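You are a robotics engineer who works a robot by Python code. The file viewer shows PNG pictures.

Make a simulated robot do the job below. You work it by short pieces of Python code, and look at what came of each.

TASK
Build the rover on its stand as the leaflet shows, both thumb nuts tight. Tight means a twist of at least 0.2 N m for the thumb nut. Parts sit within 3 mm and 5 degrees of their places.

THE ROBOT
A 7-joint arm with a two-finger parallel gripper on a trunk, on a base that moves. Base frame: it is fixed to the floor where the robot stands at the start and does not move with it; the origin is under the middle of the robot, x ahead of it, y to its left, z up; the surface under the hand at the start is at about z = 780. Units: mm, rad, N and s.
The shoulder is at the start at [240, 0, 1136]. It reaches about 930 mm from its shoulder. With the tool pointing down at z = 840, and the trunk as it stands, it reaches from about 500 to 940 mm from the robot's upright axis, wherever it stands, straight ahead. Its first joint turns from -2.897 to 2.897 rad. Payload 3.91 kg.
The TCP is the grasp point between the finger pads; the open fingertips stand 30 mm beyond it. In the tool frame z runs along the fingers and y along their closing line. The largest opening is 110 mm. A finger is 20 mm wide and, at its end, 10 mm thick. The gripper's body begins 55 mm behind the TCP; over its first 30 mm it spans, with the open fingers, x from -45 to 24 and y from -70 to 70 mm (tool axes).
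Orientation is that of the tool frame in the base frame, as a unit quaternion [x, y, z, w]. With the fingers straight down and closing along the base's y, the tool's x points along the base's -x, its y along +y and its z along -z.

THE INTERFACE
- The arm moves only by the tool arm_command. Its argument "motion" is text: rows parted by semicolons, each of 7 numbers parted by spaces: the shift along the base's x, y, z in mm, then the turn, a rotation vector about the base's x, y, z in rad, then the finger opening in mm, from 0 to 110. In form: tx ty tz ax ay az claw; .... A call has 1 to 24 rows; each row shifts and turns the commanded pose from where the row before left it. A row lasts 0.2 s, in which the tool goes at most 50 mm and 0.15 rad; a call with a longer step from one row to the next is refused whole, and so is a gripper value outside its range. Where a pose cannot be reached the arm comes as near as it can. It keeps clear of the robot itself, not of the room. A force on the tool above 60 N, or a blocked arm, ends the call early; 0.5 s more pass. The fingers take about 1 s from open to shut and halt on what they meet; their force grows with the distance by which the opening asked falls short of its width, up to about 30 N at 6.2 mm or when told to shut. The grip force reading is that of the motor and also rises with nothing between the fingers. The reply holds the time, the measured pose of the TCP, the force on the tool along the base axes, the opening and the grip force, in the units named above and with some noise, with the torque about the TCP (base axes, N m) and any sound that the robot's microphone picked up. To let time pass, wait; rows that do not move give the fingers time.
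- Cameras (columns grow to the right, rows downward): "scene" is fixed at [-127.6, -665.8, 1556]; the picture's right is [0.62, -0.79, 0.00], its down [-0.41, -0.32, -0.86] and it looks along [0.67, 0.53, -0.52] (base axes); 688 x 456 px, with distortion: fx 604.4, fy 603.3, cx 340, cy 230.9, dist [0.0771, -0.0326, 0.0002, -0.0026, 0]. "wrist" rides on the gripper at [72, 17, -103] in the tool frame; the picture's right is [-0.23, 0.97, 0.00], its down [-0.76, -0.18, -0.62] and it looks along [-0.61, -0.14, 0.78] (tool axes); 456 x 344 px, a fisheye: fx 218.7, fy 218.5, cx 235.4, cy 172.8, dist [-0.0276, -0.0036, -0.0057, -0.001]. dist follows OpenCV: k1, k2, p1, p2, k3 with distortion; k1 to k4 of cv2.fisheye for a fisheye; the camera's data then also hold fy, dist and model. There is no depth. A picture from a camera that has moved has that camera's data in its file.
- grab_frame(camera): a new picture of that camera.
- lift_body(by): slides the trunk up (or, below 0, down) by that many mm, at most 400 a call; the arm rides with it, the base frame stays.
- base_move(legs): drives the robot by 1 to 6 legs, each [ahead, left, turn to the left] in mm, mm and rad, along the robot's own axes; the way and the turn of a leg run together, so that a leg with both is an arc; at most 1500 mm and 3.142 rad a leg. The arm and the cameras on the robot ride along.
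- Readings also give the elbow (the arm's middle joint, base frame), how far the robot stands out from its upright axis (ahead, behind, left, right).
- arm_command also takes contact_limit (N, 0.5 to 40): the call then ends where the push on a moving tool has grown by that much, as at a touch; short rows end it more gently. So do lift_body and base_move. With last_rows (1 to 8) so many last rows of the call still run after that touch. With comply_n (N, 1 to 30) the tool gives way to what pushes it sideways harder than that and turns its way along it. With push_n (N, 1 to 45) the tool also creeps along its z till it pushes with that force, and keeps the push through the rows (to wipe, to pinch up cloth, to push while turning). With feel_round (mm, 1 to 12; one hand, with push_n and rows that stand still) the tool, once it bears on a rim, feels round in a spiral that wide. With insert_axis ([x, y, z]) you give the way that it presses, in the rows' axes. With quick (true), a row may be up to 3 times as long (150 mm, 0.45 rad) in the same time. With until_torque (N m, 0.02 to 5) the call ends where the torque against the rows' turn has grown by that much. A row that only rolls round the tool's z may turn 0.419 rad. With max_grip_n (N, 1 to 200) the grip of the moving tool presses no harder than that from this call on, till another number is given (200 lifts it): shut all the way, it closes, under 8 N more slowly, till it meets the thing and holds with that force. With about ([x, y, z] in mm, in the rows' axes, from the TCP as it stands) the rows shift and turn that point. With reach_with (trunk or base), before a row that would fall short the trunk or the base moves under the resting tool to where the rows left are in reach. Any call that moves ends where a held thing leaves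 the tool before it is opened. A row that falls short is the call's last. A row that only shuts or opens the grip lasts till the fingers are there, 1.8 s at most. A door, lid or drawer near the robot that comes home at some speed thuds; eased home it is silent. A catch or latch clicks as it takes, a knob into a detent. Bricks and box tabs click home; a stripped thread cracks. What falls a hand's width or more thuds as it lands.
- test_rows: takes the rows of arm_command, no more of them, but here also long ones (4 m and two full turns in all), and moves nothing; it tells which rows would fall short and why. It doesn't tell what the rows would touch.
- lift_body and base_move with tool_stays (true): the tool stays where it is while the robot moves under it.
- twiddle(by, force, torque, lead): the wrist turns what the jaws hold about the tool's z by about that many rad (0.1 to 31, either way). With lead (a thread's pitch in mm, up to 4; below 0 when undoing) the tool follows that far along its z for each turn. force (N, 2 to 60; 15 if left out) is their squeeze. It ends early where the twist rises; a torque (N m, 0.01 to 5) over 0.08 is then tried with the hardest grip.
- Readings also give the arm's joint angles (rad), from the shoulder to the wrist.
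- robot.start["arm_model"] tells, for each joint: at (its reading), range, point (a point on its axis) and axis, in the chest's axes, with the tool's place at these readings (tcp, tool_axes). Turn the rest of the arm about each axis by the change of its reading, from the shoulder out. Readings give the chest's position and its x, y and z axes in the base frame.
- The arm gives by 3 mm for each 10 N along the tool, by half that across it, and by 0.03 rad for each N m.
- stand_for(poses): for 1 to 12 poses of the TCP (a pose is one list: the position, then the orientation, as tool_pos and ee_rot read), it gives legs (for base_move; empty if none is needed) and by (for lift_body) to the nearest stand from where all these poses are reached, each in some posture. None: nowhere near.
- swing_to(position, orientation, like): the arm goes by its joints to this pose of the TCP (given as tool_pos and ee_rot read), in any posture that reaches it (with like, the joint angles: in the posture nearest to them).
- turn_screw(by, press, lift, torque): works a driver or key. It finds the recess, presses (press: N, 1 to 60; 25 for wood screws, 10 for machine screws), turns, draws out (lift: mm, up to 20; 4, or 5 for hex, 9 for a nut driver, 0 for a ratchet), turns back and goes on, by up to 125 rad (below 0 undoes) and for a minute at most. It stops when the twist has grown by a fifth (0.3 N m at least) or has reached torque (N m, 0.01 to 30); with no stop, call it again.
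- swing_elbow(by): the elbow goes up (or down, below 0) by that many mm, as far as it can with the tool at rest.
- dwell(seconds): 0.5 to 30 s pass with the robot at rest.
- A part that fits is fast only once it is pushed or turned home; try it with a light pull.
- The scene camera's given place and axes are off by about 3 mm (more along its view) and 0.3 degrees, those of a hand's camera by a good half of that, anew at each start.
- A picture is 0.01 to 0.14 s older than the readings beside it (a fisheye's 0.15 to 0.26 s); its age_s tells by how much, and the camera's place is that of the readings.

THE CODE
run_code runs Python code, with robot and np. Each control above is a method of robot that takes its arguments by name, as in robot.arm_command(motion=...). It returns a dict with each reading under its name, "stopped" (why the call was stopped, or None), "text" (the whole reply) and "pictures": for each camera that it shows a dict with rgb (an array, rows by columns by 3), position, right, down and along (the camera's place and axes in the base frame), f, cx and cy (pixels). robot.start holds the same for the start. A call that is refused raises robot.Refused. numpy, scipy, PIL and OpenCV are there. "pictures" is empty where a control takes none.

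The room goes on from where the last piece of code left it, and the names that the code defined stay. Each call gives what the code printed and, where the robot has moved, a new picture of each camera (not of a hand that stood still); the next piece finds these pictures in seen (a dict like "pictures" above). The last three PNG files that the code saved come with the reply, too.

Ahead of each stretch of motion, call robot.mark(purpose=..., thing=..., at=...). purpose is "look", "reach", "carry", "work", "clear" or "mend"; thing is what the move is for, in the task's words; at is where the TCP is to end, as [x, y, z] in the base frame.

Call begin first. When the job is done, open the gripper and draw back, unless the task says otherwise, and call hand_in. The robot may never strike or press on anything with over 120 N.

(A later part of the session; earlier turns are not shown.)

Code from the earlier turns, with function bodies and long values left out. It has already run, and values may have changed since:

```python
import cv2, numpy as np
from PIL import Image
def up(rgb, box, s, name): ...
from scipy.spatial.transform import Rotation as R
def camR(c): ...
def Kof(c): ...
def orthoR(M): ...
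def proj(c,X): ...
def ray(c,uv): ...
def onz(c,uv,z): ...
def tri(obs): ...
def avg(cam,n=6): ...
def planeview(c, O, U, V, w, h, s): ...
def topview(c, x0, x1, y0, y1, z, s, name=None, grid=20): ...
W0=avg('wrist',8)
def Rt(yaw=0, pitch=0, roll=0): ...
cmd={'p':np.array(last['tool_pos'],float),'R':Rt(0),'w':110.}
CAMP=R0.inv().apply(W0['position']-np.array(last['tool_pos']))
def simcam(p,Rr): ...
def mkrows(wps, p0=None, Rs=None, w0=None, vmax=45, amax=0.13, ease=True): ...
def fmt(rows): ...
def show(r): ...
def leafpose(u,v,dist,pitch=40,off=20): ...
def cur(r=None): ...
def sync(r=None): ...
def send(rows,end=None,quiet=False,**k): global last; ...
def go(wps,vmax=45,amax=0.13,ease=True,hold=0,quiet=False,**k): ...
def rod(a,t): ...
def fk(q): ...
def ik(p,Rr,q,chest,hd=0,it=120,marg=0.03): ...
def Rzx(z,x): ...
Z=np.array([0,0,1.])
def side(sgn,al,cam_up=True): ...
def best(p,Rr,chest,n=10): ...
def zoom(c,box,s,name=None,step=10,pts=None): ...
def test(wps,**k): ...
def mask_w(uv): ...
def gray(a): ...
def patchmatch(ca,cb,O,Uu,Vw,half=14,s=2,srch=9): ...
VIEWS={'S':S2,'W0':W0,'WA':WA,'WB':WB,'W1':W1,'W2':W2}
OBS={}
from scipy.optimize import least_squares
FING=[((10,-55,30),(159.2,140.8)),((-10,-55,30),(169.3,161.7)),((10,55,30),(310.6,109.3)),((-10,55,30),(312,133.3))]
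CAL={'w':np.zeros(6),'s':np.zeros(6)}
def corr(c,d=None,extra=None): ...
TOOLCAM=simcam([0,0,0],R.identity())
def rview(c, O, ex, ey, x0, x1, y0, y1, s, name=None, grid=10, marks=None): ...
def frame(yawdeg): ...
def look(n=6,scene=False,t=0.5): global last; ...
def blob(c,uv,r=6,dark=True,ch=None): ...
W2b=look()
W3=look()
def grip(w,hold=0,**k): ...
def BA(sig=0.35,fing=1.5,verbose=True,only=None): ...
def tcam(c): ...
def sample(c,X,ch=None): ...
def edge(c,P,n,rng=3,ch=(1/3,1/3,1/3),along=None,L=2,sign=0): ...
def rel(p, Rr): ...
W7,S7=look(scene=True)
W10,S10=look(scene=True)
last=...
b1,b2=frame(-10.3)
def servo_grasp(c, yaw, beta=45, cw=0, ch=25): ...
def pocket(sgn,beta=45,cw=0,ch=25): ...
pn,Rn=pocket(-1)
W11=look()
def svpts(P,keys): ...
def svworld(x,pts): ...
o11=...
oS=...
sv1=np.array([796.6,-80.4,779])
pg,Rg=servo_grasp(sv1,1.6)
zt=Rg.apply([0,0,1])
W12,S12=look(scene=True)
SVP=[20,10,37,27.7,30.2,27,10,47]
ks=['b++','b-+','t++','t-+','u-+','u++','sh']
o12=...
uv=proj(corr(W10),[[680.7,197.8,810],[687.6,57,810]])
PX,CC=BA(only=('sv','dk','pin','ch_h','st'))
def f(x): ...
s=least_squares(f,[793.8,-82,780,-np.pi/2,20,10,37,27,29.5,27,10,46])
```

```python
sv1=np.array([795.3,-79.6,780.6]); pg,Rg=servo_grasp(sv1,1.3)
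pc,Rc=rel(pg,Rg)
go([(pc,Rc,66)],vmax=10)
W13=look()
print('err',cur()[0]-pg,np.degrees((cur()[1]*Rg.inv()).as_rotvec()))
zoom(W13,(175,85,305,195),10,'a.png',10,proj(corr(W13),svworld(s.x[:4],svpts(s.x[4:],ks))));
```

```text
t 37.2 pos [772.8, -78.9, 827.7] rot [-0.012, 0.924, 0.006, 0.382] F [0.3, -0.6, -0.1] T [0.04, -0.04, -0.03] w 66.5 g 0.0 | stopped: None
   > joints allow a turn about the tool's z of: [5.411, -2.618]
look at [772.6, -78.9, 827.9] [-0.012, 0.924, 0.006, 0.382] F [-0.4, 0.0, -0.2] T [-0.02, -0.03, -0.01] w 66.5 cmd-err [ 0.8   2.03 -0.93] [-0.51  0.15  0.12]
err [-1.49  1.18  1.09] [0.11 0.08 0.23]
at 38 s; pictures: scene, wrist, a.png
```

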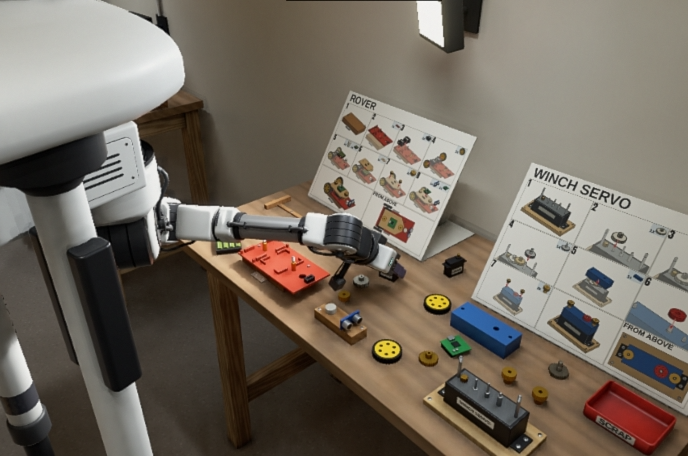

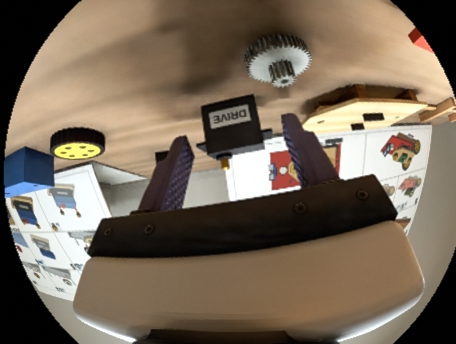

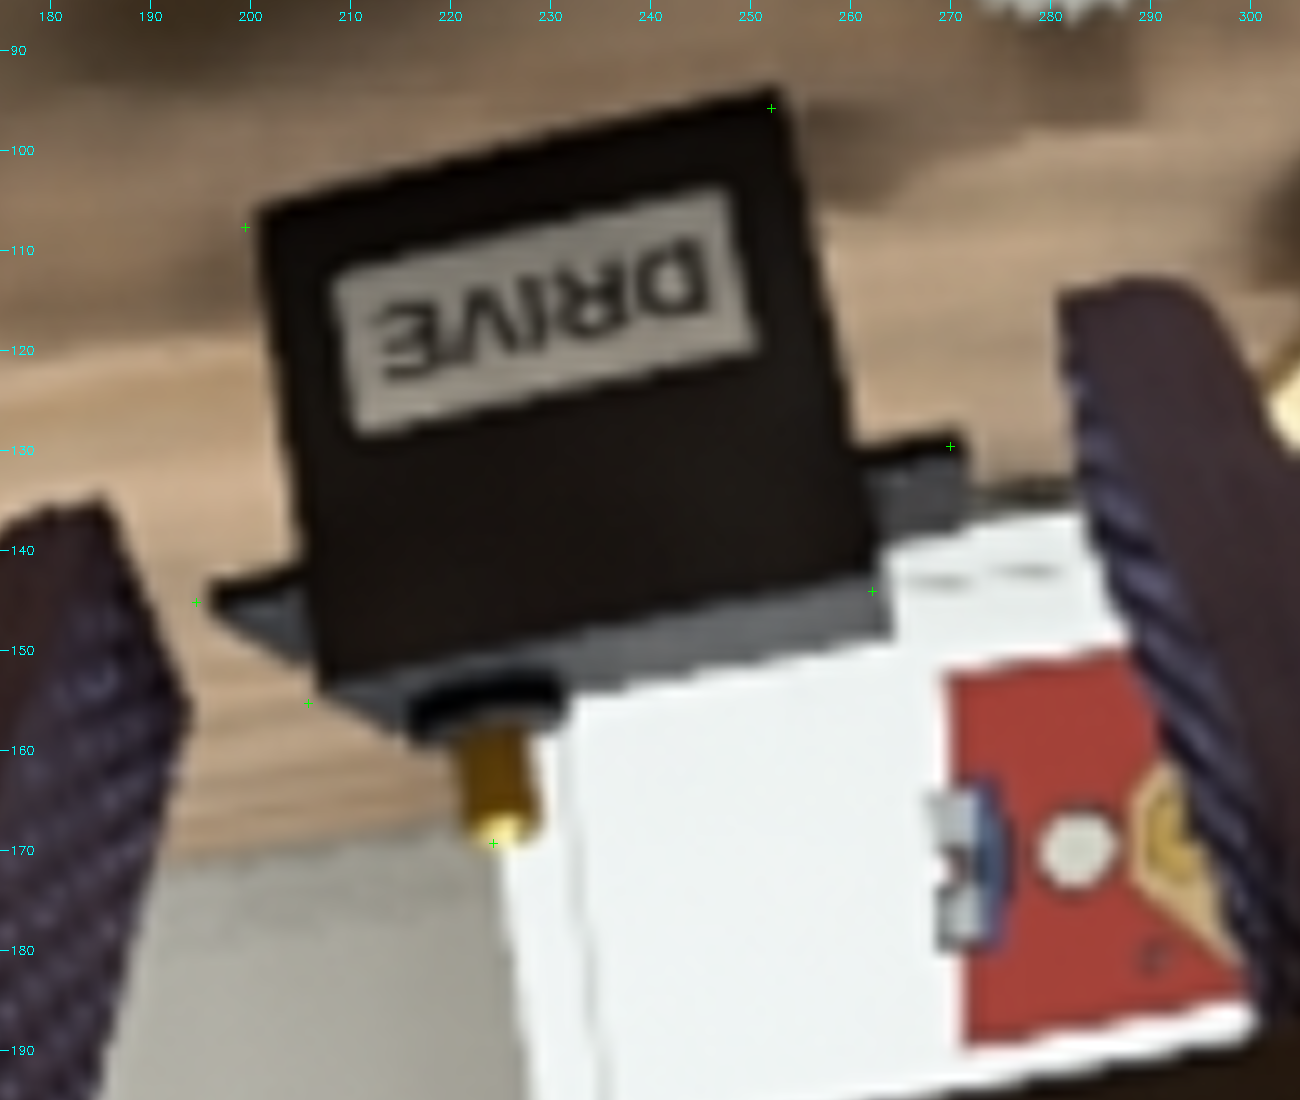

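```python
go([(cmd['p']+[1.5,-0.3,-2.2],None,62)],hold=1)
grip(42)
W14=look()
zoom(W14,(175,85,305,195),10,'a.png',10);
```

```text
t 38.7 pos [773.8, -79.1, 825.0] rot [-0.012, 0.924, 0.006, 0.382] F [-0.3, 0.3, 1.0] T [-0.04, -0.04, 0.01] w 62.6 g 0.0 | stopped: None
   > joints allow a turn about the tool's z of: [5.411, -2.618]
t 39.5 pos [773.8, -79.1, 825.1] rot [-0.012, 0.924, 0.006, 0.382] F [0.3, 0.2, 0.2] T [0.01, 0.0, 0.02] w 52.9 g 30.3 | stopped: None
   > mean force: [0.06, 0.25, 0.05]
   > joints allow a turn about the tool's z of: [5.411, -2.618]
look at [773.8, -79.1, 825.1] [-0.012, 0.924, 0.006, 0.382] F [-0.2, -0.8, 0.1] T [-0.02, -0.05, 0.03] w 52.9 cmd-err [ 0.5   2.13 -1.53] [-0.51  0.15  0.12]
at 40 s; pictures: scene, wrist, a.png
```

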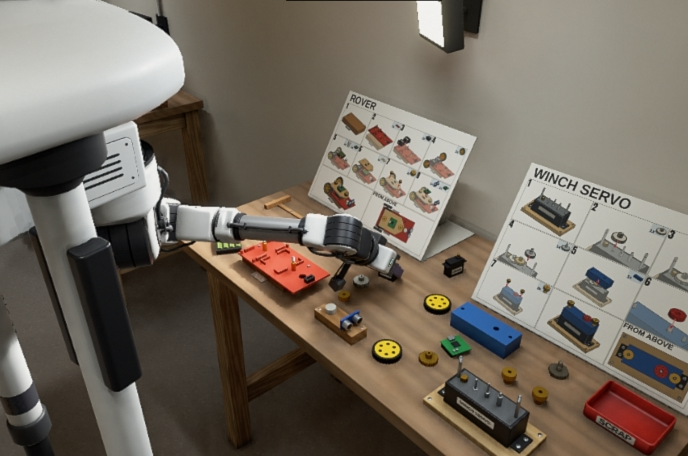

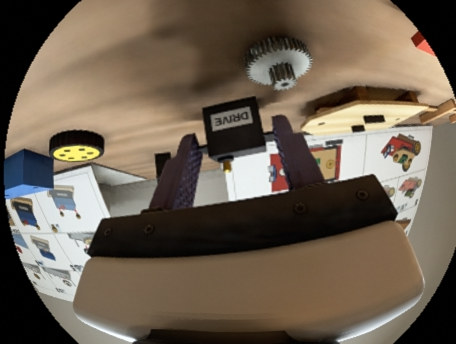

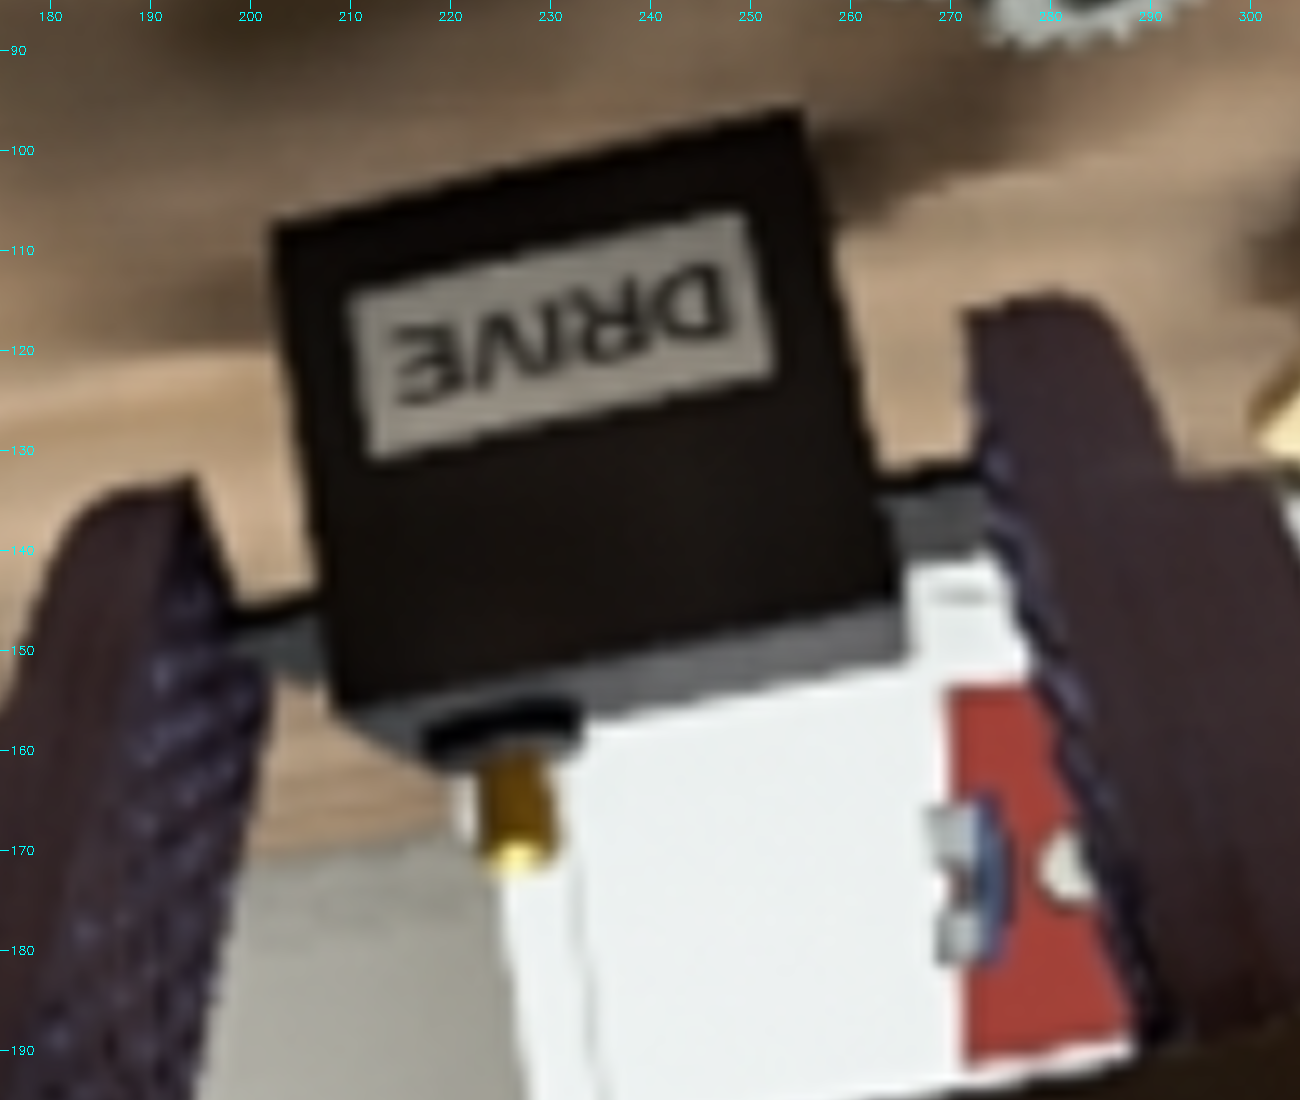

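```python
o14={'b++':(201.9,107.4),'b-+':(255.2,95.4),'t++':(208.3,156.0),'t-+':(265.2,144.7),'t--':(266.1,150.8),'sh':(226.7,171.0),'u-+':(273.5,130.7),'u++':(197.5,146)}
def f(x,o=o14,c=corr(W14)):
    return (proj(c,svworld(x[:4],svpts([20,10,x[4],x[5],x[5]+2.5,27,x[6],x[7]],o.keys())))-np.array(list(o.values()))).ravel()
s=least_squares(f,[795,-80,780,-1.55,37,27.5,10,47]); print(s.x,np.degrees(s.x[3]),s.fun.round(1))
tp,tR=cur(); tip=tp+tR.apply([0,0,30]); print('tip rel. servo',tip-s.x[:3])
robot.mark(purpose='carry',thing='servo',at=[float(v) for v in pn])
p0=cmd['p']; Rg=cmd['R']
pn,Rn=pocket(-1)
Ra=Rg*R.from_rotvec([0,0,0.25]); Rb=Rt(-5,45)*R.from_rotvec([0,0,np.pi*0.55])
wps=[(p0+[-8,0,45],Rg,None),(p0+[-25,25,85],Ra,None),([680,70,925],Rb,None),(pn+[0,0,45],Rn,None)]
test(wps)
```

```text
[800.24 -77.28 778.03  -1.55  37.57  28.82  10.78  48.84] -89.01798596250376 [-0.1 -0.1 -0.1  0.1  0.2  0.   0.5  0.1 -0.  -0.2 -0.  -0.  -0.3 -0.  -0.1  0.1]
tip rel. servo [-5.26 -1.22 25.83]
every row is in reach
at 40 s; pictures: scene, wrist
```

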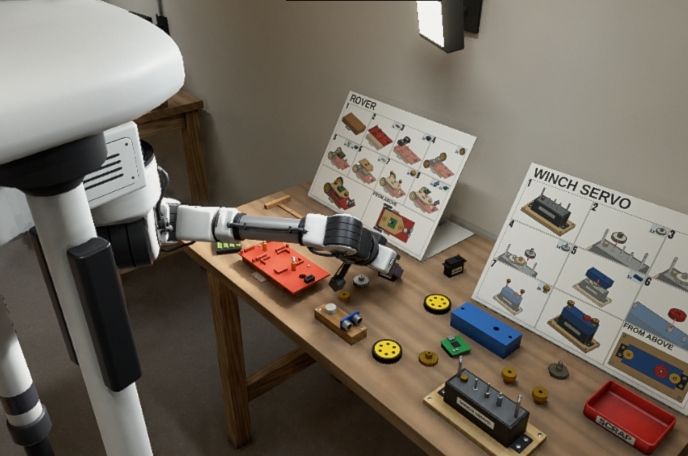

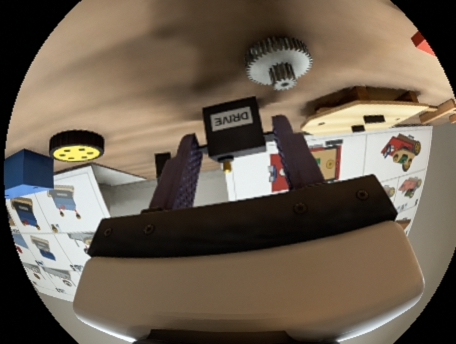

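```python
F2=[((10,-26.45,30),(194.2,132.3)),((10,26.45,30),(271.3,116.0)),((10,-33.25,30),(185.3,134.2)),((-10,-33.25,30),(194.2,156)),((10,33.25,30),(280.7,114.5)),((10,-38.25,30),(179.8,136.2)),((-10,-38.25,30),(188.2,157)),((10,38.25,30),(288.2,113))]
allF=FING+F2
for nm,c in (('nominal',TOOLCAM),('fit',corr(TOOLCAM))):
    print(nm,(proj(c,[a for a,b in allF])-[b for a,b in allF]).T.round(1))
s=least_squares(lambda x:np.r_[(proj(corr(TOOLCAM,np.r_[x[:3],x[3:]*.002]),[a for a,b in allF])-[b for a,b in allF]).ravel()/.3,x[:3]/2,x[3:]/1.5],np.zeros(6)); print(s.x,s.fun[:-6].reshape(-1,2).T*.3)
```

```text
nominal [[-0.  -0.1  0.4  0.5  0.6 -1.   0.5  0.6 -0.5 -0.4  0.5 -0.8]
 [ 0.1  0.6  0.2  1.4 -0.4  0.2 -0.1  0.8 -0.1 -0.5  1.1  0.2]]
fit [[ 0.1  0.  -1.6 -1.4  0.2 -2.5  0.3  0.4 -2.2 -0.5  0.4 -2.5]
 [-0.3 -0.2 -0.4  0.4 -0.9 -0.4 -0.6 -0.1 -0.6 -1.   0.2 -0.3]]
[-0.46 -0.33  0.16 -1.68  1.35  0.68] [[-0.18 -0.17  0.46  0.54  0.51 -0.94  0.45  0.6  -0.43 -0.47  0.47 -0.71]
 [-0.08  0.37 -0.09  1.05 -0.64 -0.16 -0.36  0.52 -0.39 -0.77  0.82 -0.11]]
at 40 s; pictures: none, as the robot has not moved
```

```python
FING=allF
def BA(sig=0.35,verbose=True,only=None):
    names=[k for k,o in OBS.items() if len(o)>1]; wv=[n for n in VIEWS if VIEWS[n]['model']=='fisheye']
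    X0=np.array([tri([(corr(VIEWS[n]),uv) for n,uv in OBS[k].items()])[0] for k in names])
    idx={n:[i for i,k in enumerate(names) if n in OBS[k]] for n in VIEWS}; uvs={n:np.array([OBS[names[i]][n] for i in idx[n]],float) for n in VIEWS}
    sc=np.r_[1,1,1,.002,.002,.002]
    pri=np.array([[.5]*3+[.0012]*3 if ('tp' in VIEWS[n] or n=='W0') else [1.5]*3+[.004]*3 for n in wv])
    FP=np.array([a for a,b in FING],float); FU=np.array([b for a,b in FING])
    def cams(x):
        return {n:corr(VIEWS[n],x[:6]*sc,x[12+6*wv.index(n):18+6*wv.index(n)]*sc) if n in wv else corr(VIEWS[n],x[6:12]*sc) for n in VIEWS}
    def f(x,det=False):
        X=x[12+6*len(wv):-3].reshape(-1,3); C=cams(x); res=[];D={}
        for n in VIEWS:
            if idx[n]:
                e=proj(C[n],X[idx[n]])-uvs[n]; res.append(e.ravel()/sig); D[n]=e
        fe=proj(corr(TOOLCAM,x[:6]*sc),FP+np.sign(FP)*x[-3:])-FU
        if det: return D,fe
        res.append(x[:6]*sc/np.r_[1.2,1.2,2.5,.003,.003,.003]); res.append(x[6:12]*sc/np.r_[3,3,5,.005,.005,.005])
        res.append((x[12:12+6*len(wv)].reshape(-1,6)*sc/pri).ravel())
        res.append(fe.ravel()/.35); res.append(x[-3:]/1.0)
        return np.concatenate(res)
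    x0=np.r_[CAL['w']/sc,CAL['s']/sc,np.zeros(6*len(wv)),X0.ravel(),0,0,0]
    s=least_squares(f,x0,loss='soft_l1',max_nfev=25); x=s.x
    CAL['w']=x[:6]*sc; CAL['s']=x[6:12]*sc
    cov=np.linalg.inv(s.jac.T@s.jac)
    print('w',x[:3],np.degrees(CAL['w'][3:]),'sd',np.sqrt(np.diag(cov))[:3],np.degrees(np.sqrt(np.diag(cov))[3:6]*.002)); print('s',x[6:9],np.degrees(CAL['s'][3:]),'finger off',x[-3:])
    D,fe=f(x,True); print(fe.T.round(1))
    for n in D:
        k=np.abs(D[n]).max(1).argmax(); print(n,len(D[n]),'rms %.2f'%np.sqrt((D[n]**2).mean()),'worst',names[idx[n][k]],D[n][k], x[12+6*wv.index(n):18+6*wv.index(n)] if n in wv else '')
    X=dict(zip(names,x[12+6*len(wv):-3].reshape(-1,3)))
    if verbose:
        for k in names:
            if k[0]!='L' and (only is None or k.startswith(only)): print(k,X[k])
    return X,cams(x)
VIEWS['W13']=W13
for k,uv in {'b++':(200.3,105.7),'b-+':(253.2,93.3),'t++':(206.8,153.8),'t-+':(263.3,142),'t--':(264.4,148.8),'sh':(225.2,168),'u-+':(271.6,127.8),'u++':(195.3,143.3),'l0':(207.8,112.4),'l1':(247.7,103.3),'l2':(251,120),'l3':(210.6,129.2)}.items(): OBS['sv_'+k]['W13']=uv
del OBS['dk_nf']
PX,CC=BA(only=('sv','dk','pin','ch_h','st'))
for L in (19.5,19.75,20):
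    def f(x,o=o14,c=corr(W14)):
        return (proj(c,svworld(x[:4],svpts([L,10,x[4],x[5],x[5]+2.5,L+7,x[6],x[7]],o.keys())))-np.array(list(o.values()))).ravel()
    s=least_squares(f,[795,-80,780,-1.55,37,27.5,10,47]); print(s.x,np.degrees(s.x[3]),'tip rel',tip-s.x[:3])
```

```text
w [-0.21  0.56 -3.03] [-0.16  0.06  0.2 ] sd [0.27 0.6  0.77] [0.13 0.08 0.08]
s [0.36 3.19 3.31] [ 0.02  0.06 -0.07] finger off [-0.28  1.02 -0.12]
[[ 0.2 -0.2  0.2  0.3  0.  -0.3  0.2  0.  -0.  -0.6  0.  -0.4]
 [ 0.3 -0.2  0.1  0.  -0.1 -0.   0.1 -0.1 -0.3 -0.3  0.2  0. ]]
S 37 rms 0.22 worst nut1 [0.8  0.24] 
W0 14 rms 0.30 worst pin_r [0.26 1.  ] [ 0.13  0.39 -0.   -0.29  0.07  0.48]
WA 33 rms 0.03 worst L35 [ 0.02 -0.07] [ 0.44  0.14 -0.26 -0.11  0.01 -0.27]
WB 26 rms 0.02 worst L30 [-0.02 -0.07] [ 0.08  0.69  0.06 -0.33  0.36  0.71]
W1 23 rms 0.13 worst ch_ff [-0.36 -0.12] [ 0.39  0.16 -1.68 -0.47  0.23  0.91]
W2 16 rms 0.14 worst ch_sr [0.13 0.47] [ 0.41  0.26  0.07 -0.02  0.07 -0.06]
W3 7 rms 0.08 worst ch_nr [ 0.19 -0.07] [ 0.05 -0.93  0.06  0.07  0.11  0.  ]
W5 3 rms 0.14 worst pin_r [ 0.02 -0.26] [ 0.11 -0.07 -0.08  0.04  0.05 -0.03]
W11 18 rms 0.16 worst dk_nr [ 0.06 -0.49] [ 0.2  -0.11 -0.23  0.12  0.42 -0.05]
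W12 13 rms 0.18 worst sv_b-+ [-0.54 -0.15] [ 0.38 -0.37 -1.    0.23  0.15 -0.19]
W10 7 rms 0.17 worst dk_ff [-0.41  0.07] [-1.21  0.17  0.36 -0.1  -0.74  0.01]
W7 1 rms 0.07 worst pin_r [0.04 0.1 ] [ 0.12  0.26  0.23 -0.12  0.04  0.02]
W13 12 rms 0.10 worst sv_l0 [ 0.28 -0.01] [-0.33  0.33  0.65 -0.19 -0.11  0.05]
ch_hr [893.27 357.66 799.24]
ch_hf [899.9  216.24 798.2 ]
dk_nr [805.83 123.55 796.68]
dk_fr [888.98 108.27 796.91]
dk_hr [844.26  98.97 796.69]
dk_hf [824.54  -4.13 796.67]
st_nf [613.36  63.33 802.59]
st_ff [694.93  49.09 802.41]
st_nr [640.12 215.6  801.86]
st_fr [723.03 201.07 802.48]
st_nfb [612.29  63.91 781.8 ]
pin_f [687.26  57.8  811.08]
pin_r [680.47 199.27 811.18]
sv_b++ [786.06 -99.54 779.76]
sv_b-+ [785.3  -60.13 779.47]
sv_t++ [785.92 -99.46 816.56]
sv_t-+ [785.13 -60.41 816.25]
sv_t-- [804.19 -59.9  817.04]
sv_u-+ [784.49 -53.17 807.81]
sv_u++ [ 787.17 -107.01  807.15]
sv_v+- [ 805.2  -106.48  809.85]
sv_sh [795.34 -89.98 827.19]
sv_l0 [784.79 -94.24 787.14]
sv_l1 [783.98 -65.6  787.07]
sv_l2 [785.09 -65.71 799.46]
sv_l3 [786.21 -94.52 799.67]
dk_ff [869.27   1.52 796.22]
[796.15 -77.48 779.69  -1.55  36.74  28.21  10.59  47.73] -88.88861227099983 tip rel [-1.17 -1.01 24.17]
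[797.75 -77.64 778.9   -1.55  37.17  28.54  10.68  48.3 ] -88.94874149283604 tip rel [-2.77 -0.85 24.96]
[799.34 -77.8  778.11  -1.55  37.6   28.86  10.77  48.86] -89.0077487982542 tip rel [-4.37 -0.7  25.75]
at 40 s; pictures: none, as the robot has not moved
```

```python
pn,Rn=pocket(-1,cw=1.5,ch=24.5)
wps=[(p0+[-8,0,45],Rg,None),(p0+[-25,25,85],Ra,None),([680,70,925],Rb,None),(pn+[0,0,32],Rn,None)]
go(wps,vmax=35,amax=0.145)
W15,S15=look(scene=True)
print(last['joint angles'],last['elbow'],last['text'].split('\n')[-8:])
zoom(W15,(150,40,330,210),7,'a.png',10);
zoom(S15,(200,190,350,310),8,'b.png',10);
```

```text
t 45.8 pos [619.0, 187.3, 869.6] rot [0.921, -0.078, 0.38, 0.034] F [-0.5, -0.5, -0.1] T [0.0, 0.04, 0.0] w 52.9 g 30.2 | stopped: None
   > joints allow a turn about the tool's z of: [0.0, -3.491]
look at [619.2, 187.2, 869.5] [0.921, -0.078, 0.38, 0.034] F [-0.5, 0.2, -0.1] T [0.01, -0.01, -0.02] w 52.9 cmd-err [ 0.28  1.13 -1.21] [-0.16  0.17  0.54]
[-1.648, 1.976, 2.21, 2.356, -0.182, -0.337, 1.578] [244.7, 342.3, 1256.5] ['grip_force: 30.4', 'joint angles: [-1.648, 1.976, 2.21, 2.356, -0.182, -0.337, 1.578]', 'elbow: [244.7, 342.3, 1256.5]', 'trunk travel left (down, up): [-651.0, 32.0]', 'robot x, y, heading: [-1.7, -1.3, 0.004]', 'stands out: [653.0, 340.0, 413.0, 340.0]', 'chest position: [141.2, -0.5, 1136.3]', 'chest axes: [[1.0, 0.0, 0.0], [0.0, 1.0, 0.0], [0.0, 0.0, 1.0]]']
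at 46 s; pictures: scene, wrist, a.png, b.png
```

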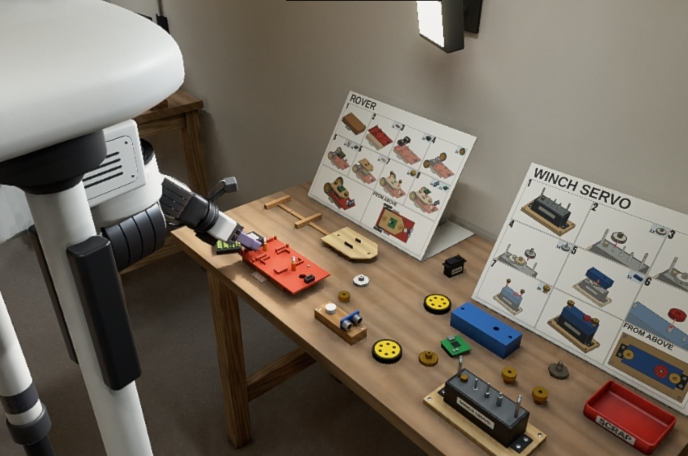

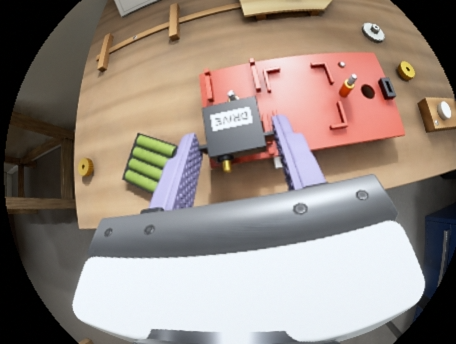

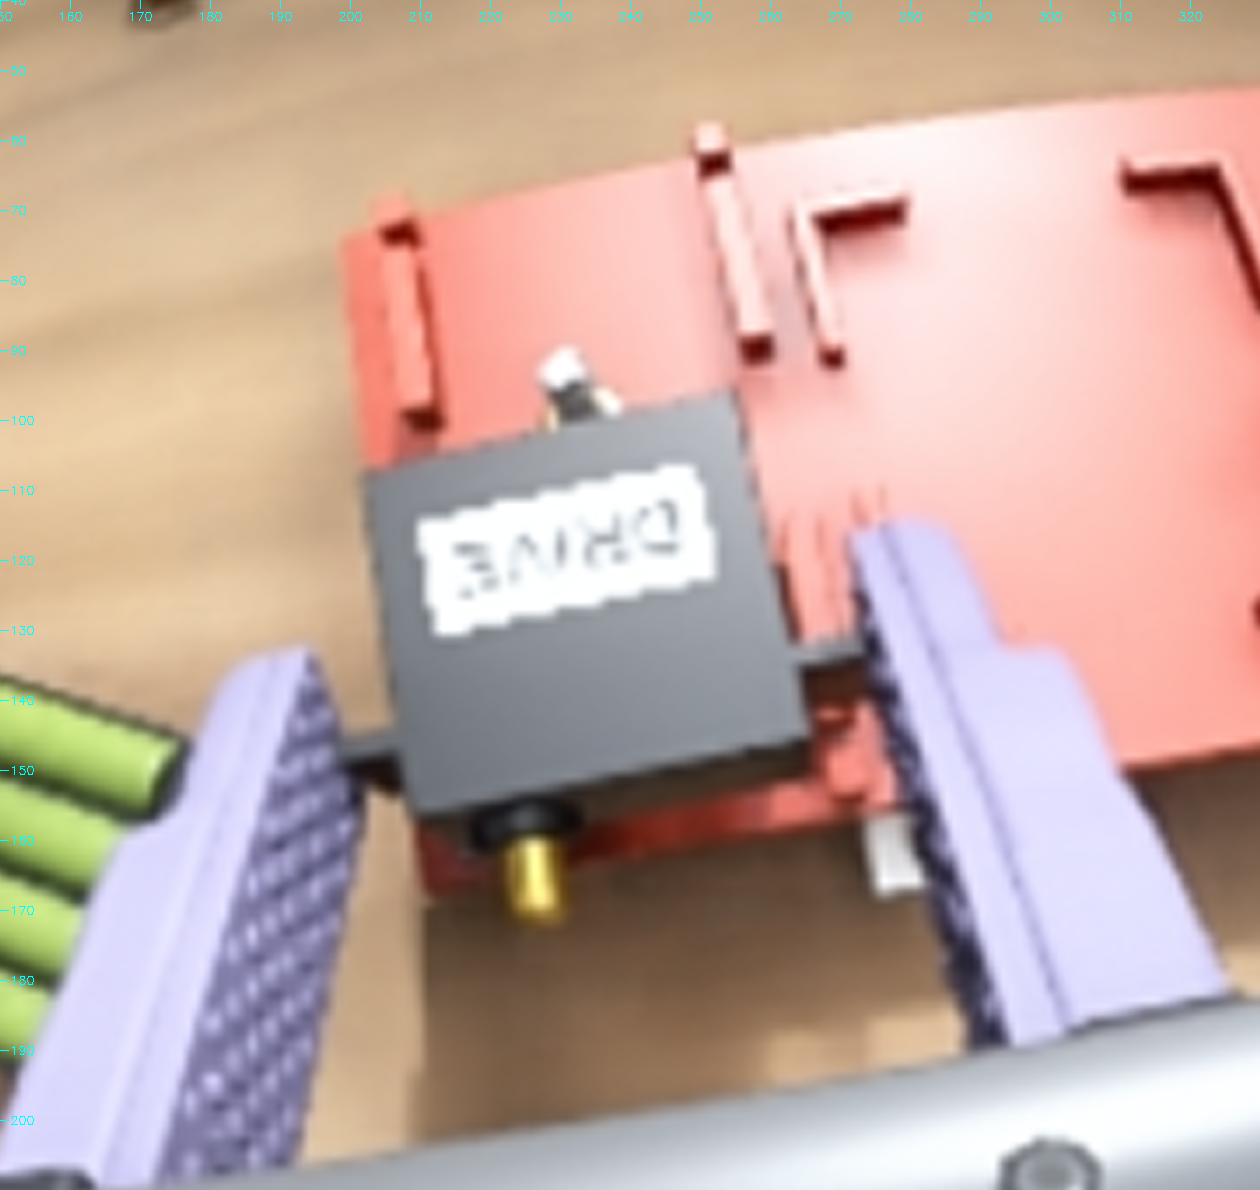

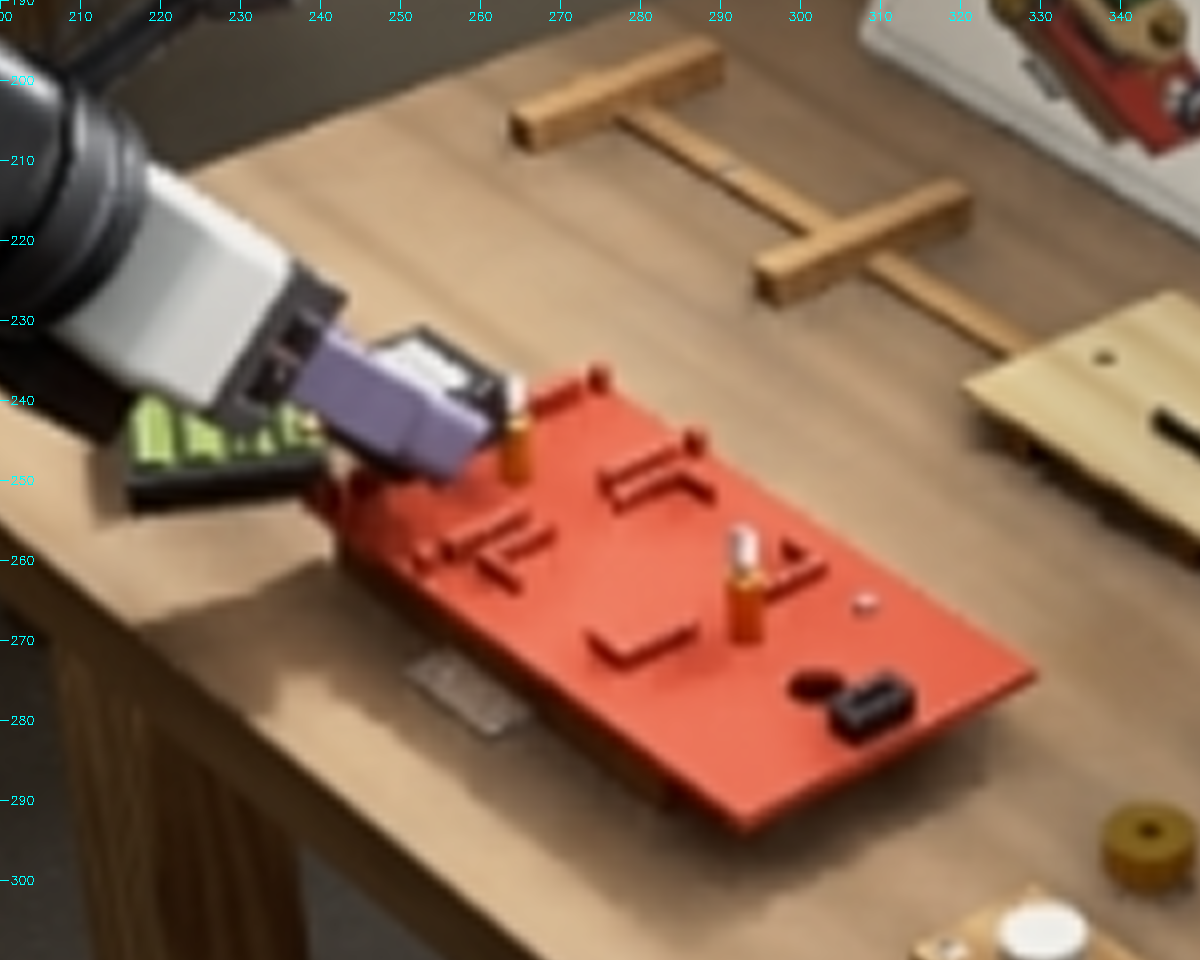

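```python
def edgefit(c,segs,x0,posef,prior=None,rng=3.0,it=4,step=3.0,mask=None,draw=None,minc=6,verbose=True):
    # segs: list of (A,B) in object axes; posef(x)->(t,M); edges searched along the picture normal
    lin=(c['rgb'].astype(np.float32)/255)**1.6*255
    P=[];D=[];ID=[]
    for k,(A,B) in enumerate(segs):
        A=np.array(A,float);B=np.array(B,float);L=np.linalg.norm(B-A);n=max(2,int(L/step))
        for t in (np.arange(n)+.5)/n: P.append(A+(B-A)*t);D.append((B-A)/L);ID.append(k)
    P=np.array(P);D=np.array(D);ID=np.array(ID);x=np.array(x0,float)
    def pr(x,Q):
        t,M=posef(x); return proj(c,Q@M.T+t)
    for i in range(it):
        uv=pr(x,P); tg=pr(x,P+D*.5)-uv; tg/=np.linalg.norm(tg,axis=1)[:,None]; nm=np.c_[-tg[:,1],tg[:,0]]
        r=rng if i<2 else min(rng,1.8); ts=np.arange(-r-1,r+1.01,.125)
        prof=0
        for o in (-1,0,1):
            q=(uv+tg*o)[:,None,:]+ts[None,:,None]*nm[:,None,:]
            prof=prof+cv2.remap(lin,q[...,0].astype(np.float32),q[...,1].astype(np.float32),cv2.INTER_CUBIC)/3
        g=np.linalg.norm(prof[:,8:]-prof[:,:-8],axis=2); tt=ts[4:-4]
        k=(g*np.exp(-.5*(tt/(1.2*r))**2)).argmax(1); gm=g[np.arange(len(g)),k]
        w=np.clip(g-.6*gm[:,None],0,None)*(abs(tt[None]-tt[k][:,None])<1.2); off=(w*tt).sum(1)/np.maximum(w.sum(1),1e-9)
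        ok=(gm>minc)&(k>0)&(k<len(tt)-1)&(uv[:,1]>2)
        if mask is not None: ok&=mask(uv)
        tgt=uv+nm*off[:,None]
        def f(x):
            e=((pr(x,P[ok])-tgt[ok])*nm[ok]).sum(1)/.3
            return e if prior is None else np.r_[e,(x-np.array(x0))/np.array(prior)]
        s=least_squares(f,x,loss='cauchy'); x=s.x
    e=s.fun[:ok.sum()]*.3
    if verbose: print('fit',x,'n',ok.sum(),'med|e| %.2f'%np.median(abs(e)),'per edge',[round(float(np.median(e[ID[ok]==k])),1) if (ID[ok]==k).any() else None for k in range(len(segs))])
    if draw:
        box,sc,name=draw; im=zoom(c,box,sc,None,10)
        for (u,v),o in zip(pr(x,P),ok): cv2.circle(im,(int(round((u-box[0])*sc)),int(round((v-box[1])*sc))),2,(0,255,0) if o else (0,0,255),-1)
        Image.fromarray(im).save(name)
    return x
def yawpose(x):  # x,y,z,yaw of the lateral axis (deg)
    f1,f2=frame(x[3]); return np.array(x[:3]),np.stack([f1,f2,Z],1)
def rect(x0,x1,y0,y1,z,m=0.8):
    return [((x0+m,y0,z),(x1-m,y0,z)),((x0+m,y1,z),(x1-m,y1,z)),((x0,y0+m,z),(x0,y1-m,z)),((x1,y0+m,z),(x1,y1-m,z))]
def polymask(*polys):
    M=np.zeros((344,456),np.uint8); cv2.circle(M,(235,173),222,255,-1)
    cv2.fillPoly(M,[np.array([(0,344),(0,220),(98,212),(335,180),(385,168),(456,168),(456,344)])],0)
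    for p in polys: cv2.fillPoly(M,[np.array(p,np.int32)],0)
    return lambda uv:(M[np.clip(uv[:,1].round().astype(int),0,343),np.clip(uv[:,0].round().astype(int),0,455)]>0)
PLATE=rect(-100,100,-50,50,0,3)
m15=polymask([(160,215),(178,135),(196,128),(198,104),(258,92),(264,122),(270,110),(290,110),(330,190),(280,200),(270,158),(205,165),(200,215)])
xc=edgefit(corr(W15),PLATE,[665,110,807,-10.3],yawpose,mask=m15,draw=((180,35,420,180),6,'a.png'))
x10=edgefit(corr(W10),PLATE,[665,110,807,-10.3],yawpose,mask=polymask())
x2=edgefit(corr(W2b),PLATE,[876,269,797,-10.6],yawpose,mask=polymask())
x3=edgefit(corr(W3),PLATE,[876,269,797,-10.6],yawpose,mask=polymask())
xs=edgefit(corr(S15),[PLATE[0],PLATE[1],PLATE[3]],[665,110,807,-10.3],yawpose,prior=[3,3,.3,1],rng=2)
```

```text
fit [665.34 110.87 808.74 -10.06] n 148 med|e| 0.14 per edge [0.1, -0.1, 0.2, -0.1]
fit [665.1  111.15 807.07 -10.34] n 189 med|e| 0.12 per edge [0.0, -0.1, 0.0, -0.1]
fit [875.98 269.73 797.26 -10.65] n 189 med|e| 0.12 per edge [0.1, -0.1, 0.1, -0.2]
fit [875.92 268.74 798.69 -10.89] n 104 med|e| 0.13 per edge [0.0, 0.0, 0.0, None]
fit [664.15 111.82 807.1  -10.11] n 158 med|e| 0.06 per edge [-0.0, 0.0, 0.0]
at 46 s; pictures: a.png
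```

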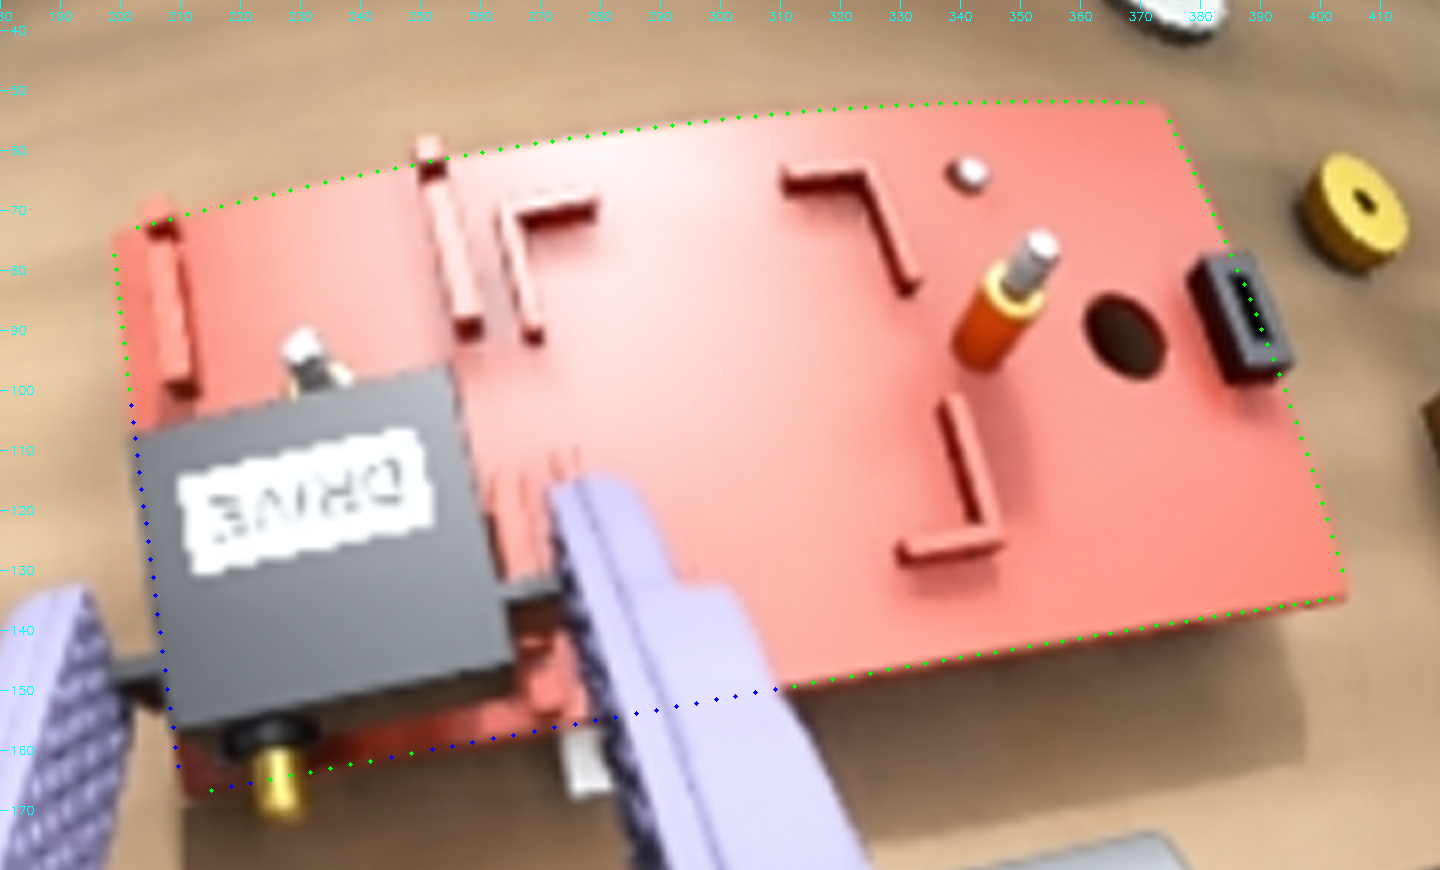

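```python
def walls(p,sides=(1,-1)):
    xr0,xr1,xf0,xf1,y0,y1,y2,y3,h=p; S=[]
    for sg in sides:
        for a,b in ((xr0,xr1),(xf0,xf1)):
            S+=rect(a,b,*sorted((sg*y0,sg*y1)),h)+rect(a,b,*sorted((sg*y2,sg*y3)),h)
    return S
t,M=yawpose(x3)
WP=[-92.5,-87.4,-46,-41.3,13.1,39.5,44,49.3,9]
mk=[[(a,s*c),(b,s*c),(b,s*d),(a,s*d)] for a,b in ((WP[0],WP[1]),(WP[2],WP[3])) for c,d in ((WP[4],WP[5]),(WP[6],WP[7])) for s in (1,-1)]
im1=rview(corr(W3),t+Z*9,M[:,0],M[:,1],-100,-15,-55,55,9,None,10)
t,M=yawpose(xc)
im2=rview(corr(W15),t+Z*9,M[:,0],M[:,1],-100,-15,-55,55,9,None,10,marks=mk)
Image.fromarray(np.hstack([im1,im2])).save('a.png')
# held servo: axes l,w,h -> object x=l, y=w, z=h
def svsegs(sw,H=37,h1=27.7,h2=30.2):
    w=10*sw
    return [((-19,w,0),(19,w,0)),((20,w,1),(20,w,h1-1)),((-20,w,1),(-20,w,h1-1)),((20,w,h2+2),(20,w,H-1)),((-20,w,h2+4),(-20,w,H-1)),((-19,w,H),(2,w,H)),((21,w,h1),(26,w,h1)),((-21,w,h1),(-26,w,h1)),((21,w,h2),(26,w,h2)),((-21,w,h2),(-26,w,h2)),((-19,-w,H),(2,-w,H))]
def svpose_world(x,sgn=-1):
    # lying servo: x,y,z of bottom-face centre, yaw, tilt about l, tilt about h
    f1,f2=frame(x[3]); l=-f1; h=sgn*f2; M=np.stack([l,np.cross(h,l),h],1)
    return np.array(x[:3]),M@R.from_euler('xz',x[4:6],degrees=True).as_matrix()
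tp,tR=cur(); tip=tp+tR.apply([0,0,30]); g0=tip+24.5*b2-1.5*Z
print(svpose_world([0,0,0,-10,0,0])[1])
xv=edgefit(corr(W15),svsegs(-1),[*g0,-9.8,0,0],svpose_world,prior=[3,3,3,1,.3,.3],step=1.5,draw=((190,85,285,180),11,'b.png'))
t,M=yawpose(xc); print('servo in chassis axes',M.T@(xv[:3]-t),xv[3]-xc[3],'tip',M.T@(tip-t))
```

```text
[[ 0.17  0.   -0.98]
 [ 0.98  0.    0.17]
 [ 0.   -1.    0.  ]]
fit [663.99 180.78 847.33  -9.62   0.96   0.09] n 103 med|e| 0.16 per edge [-0.1, 0.1, -0.1, -0.5, -1.1, 0.1, -0.1, -0.1, -0.1, 0.2, 0.1]
servo in chassis axes [-68.59 -13.55  38.59] 0.44362887123158323 tip [-67.13 -37.61  39.49]
at 46 s; pictures: a.png, b.png
```

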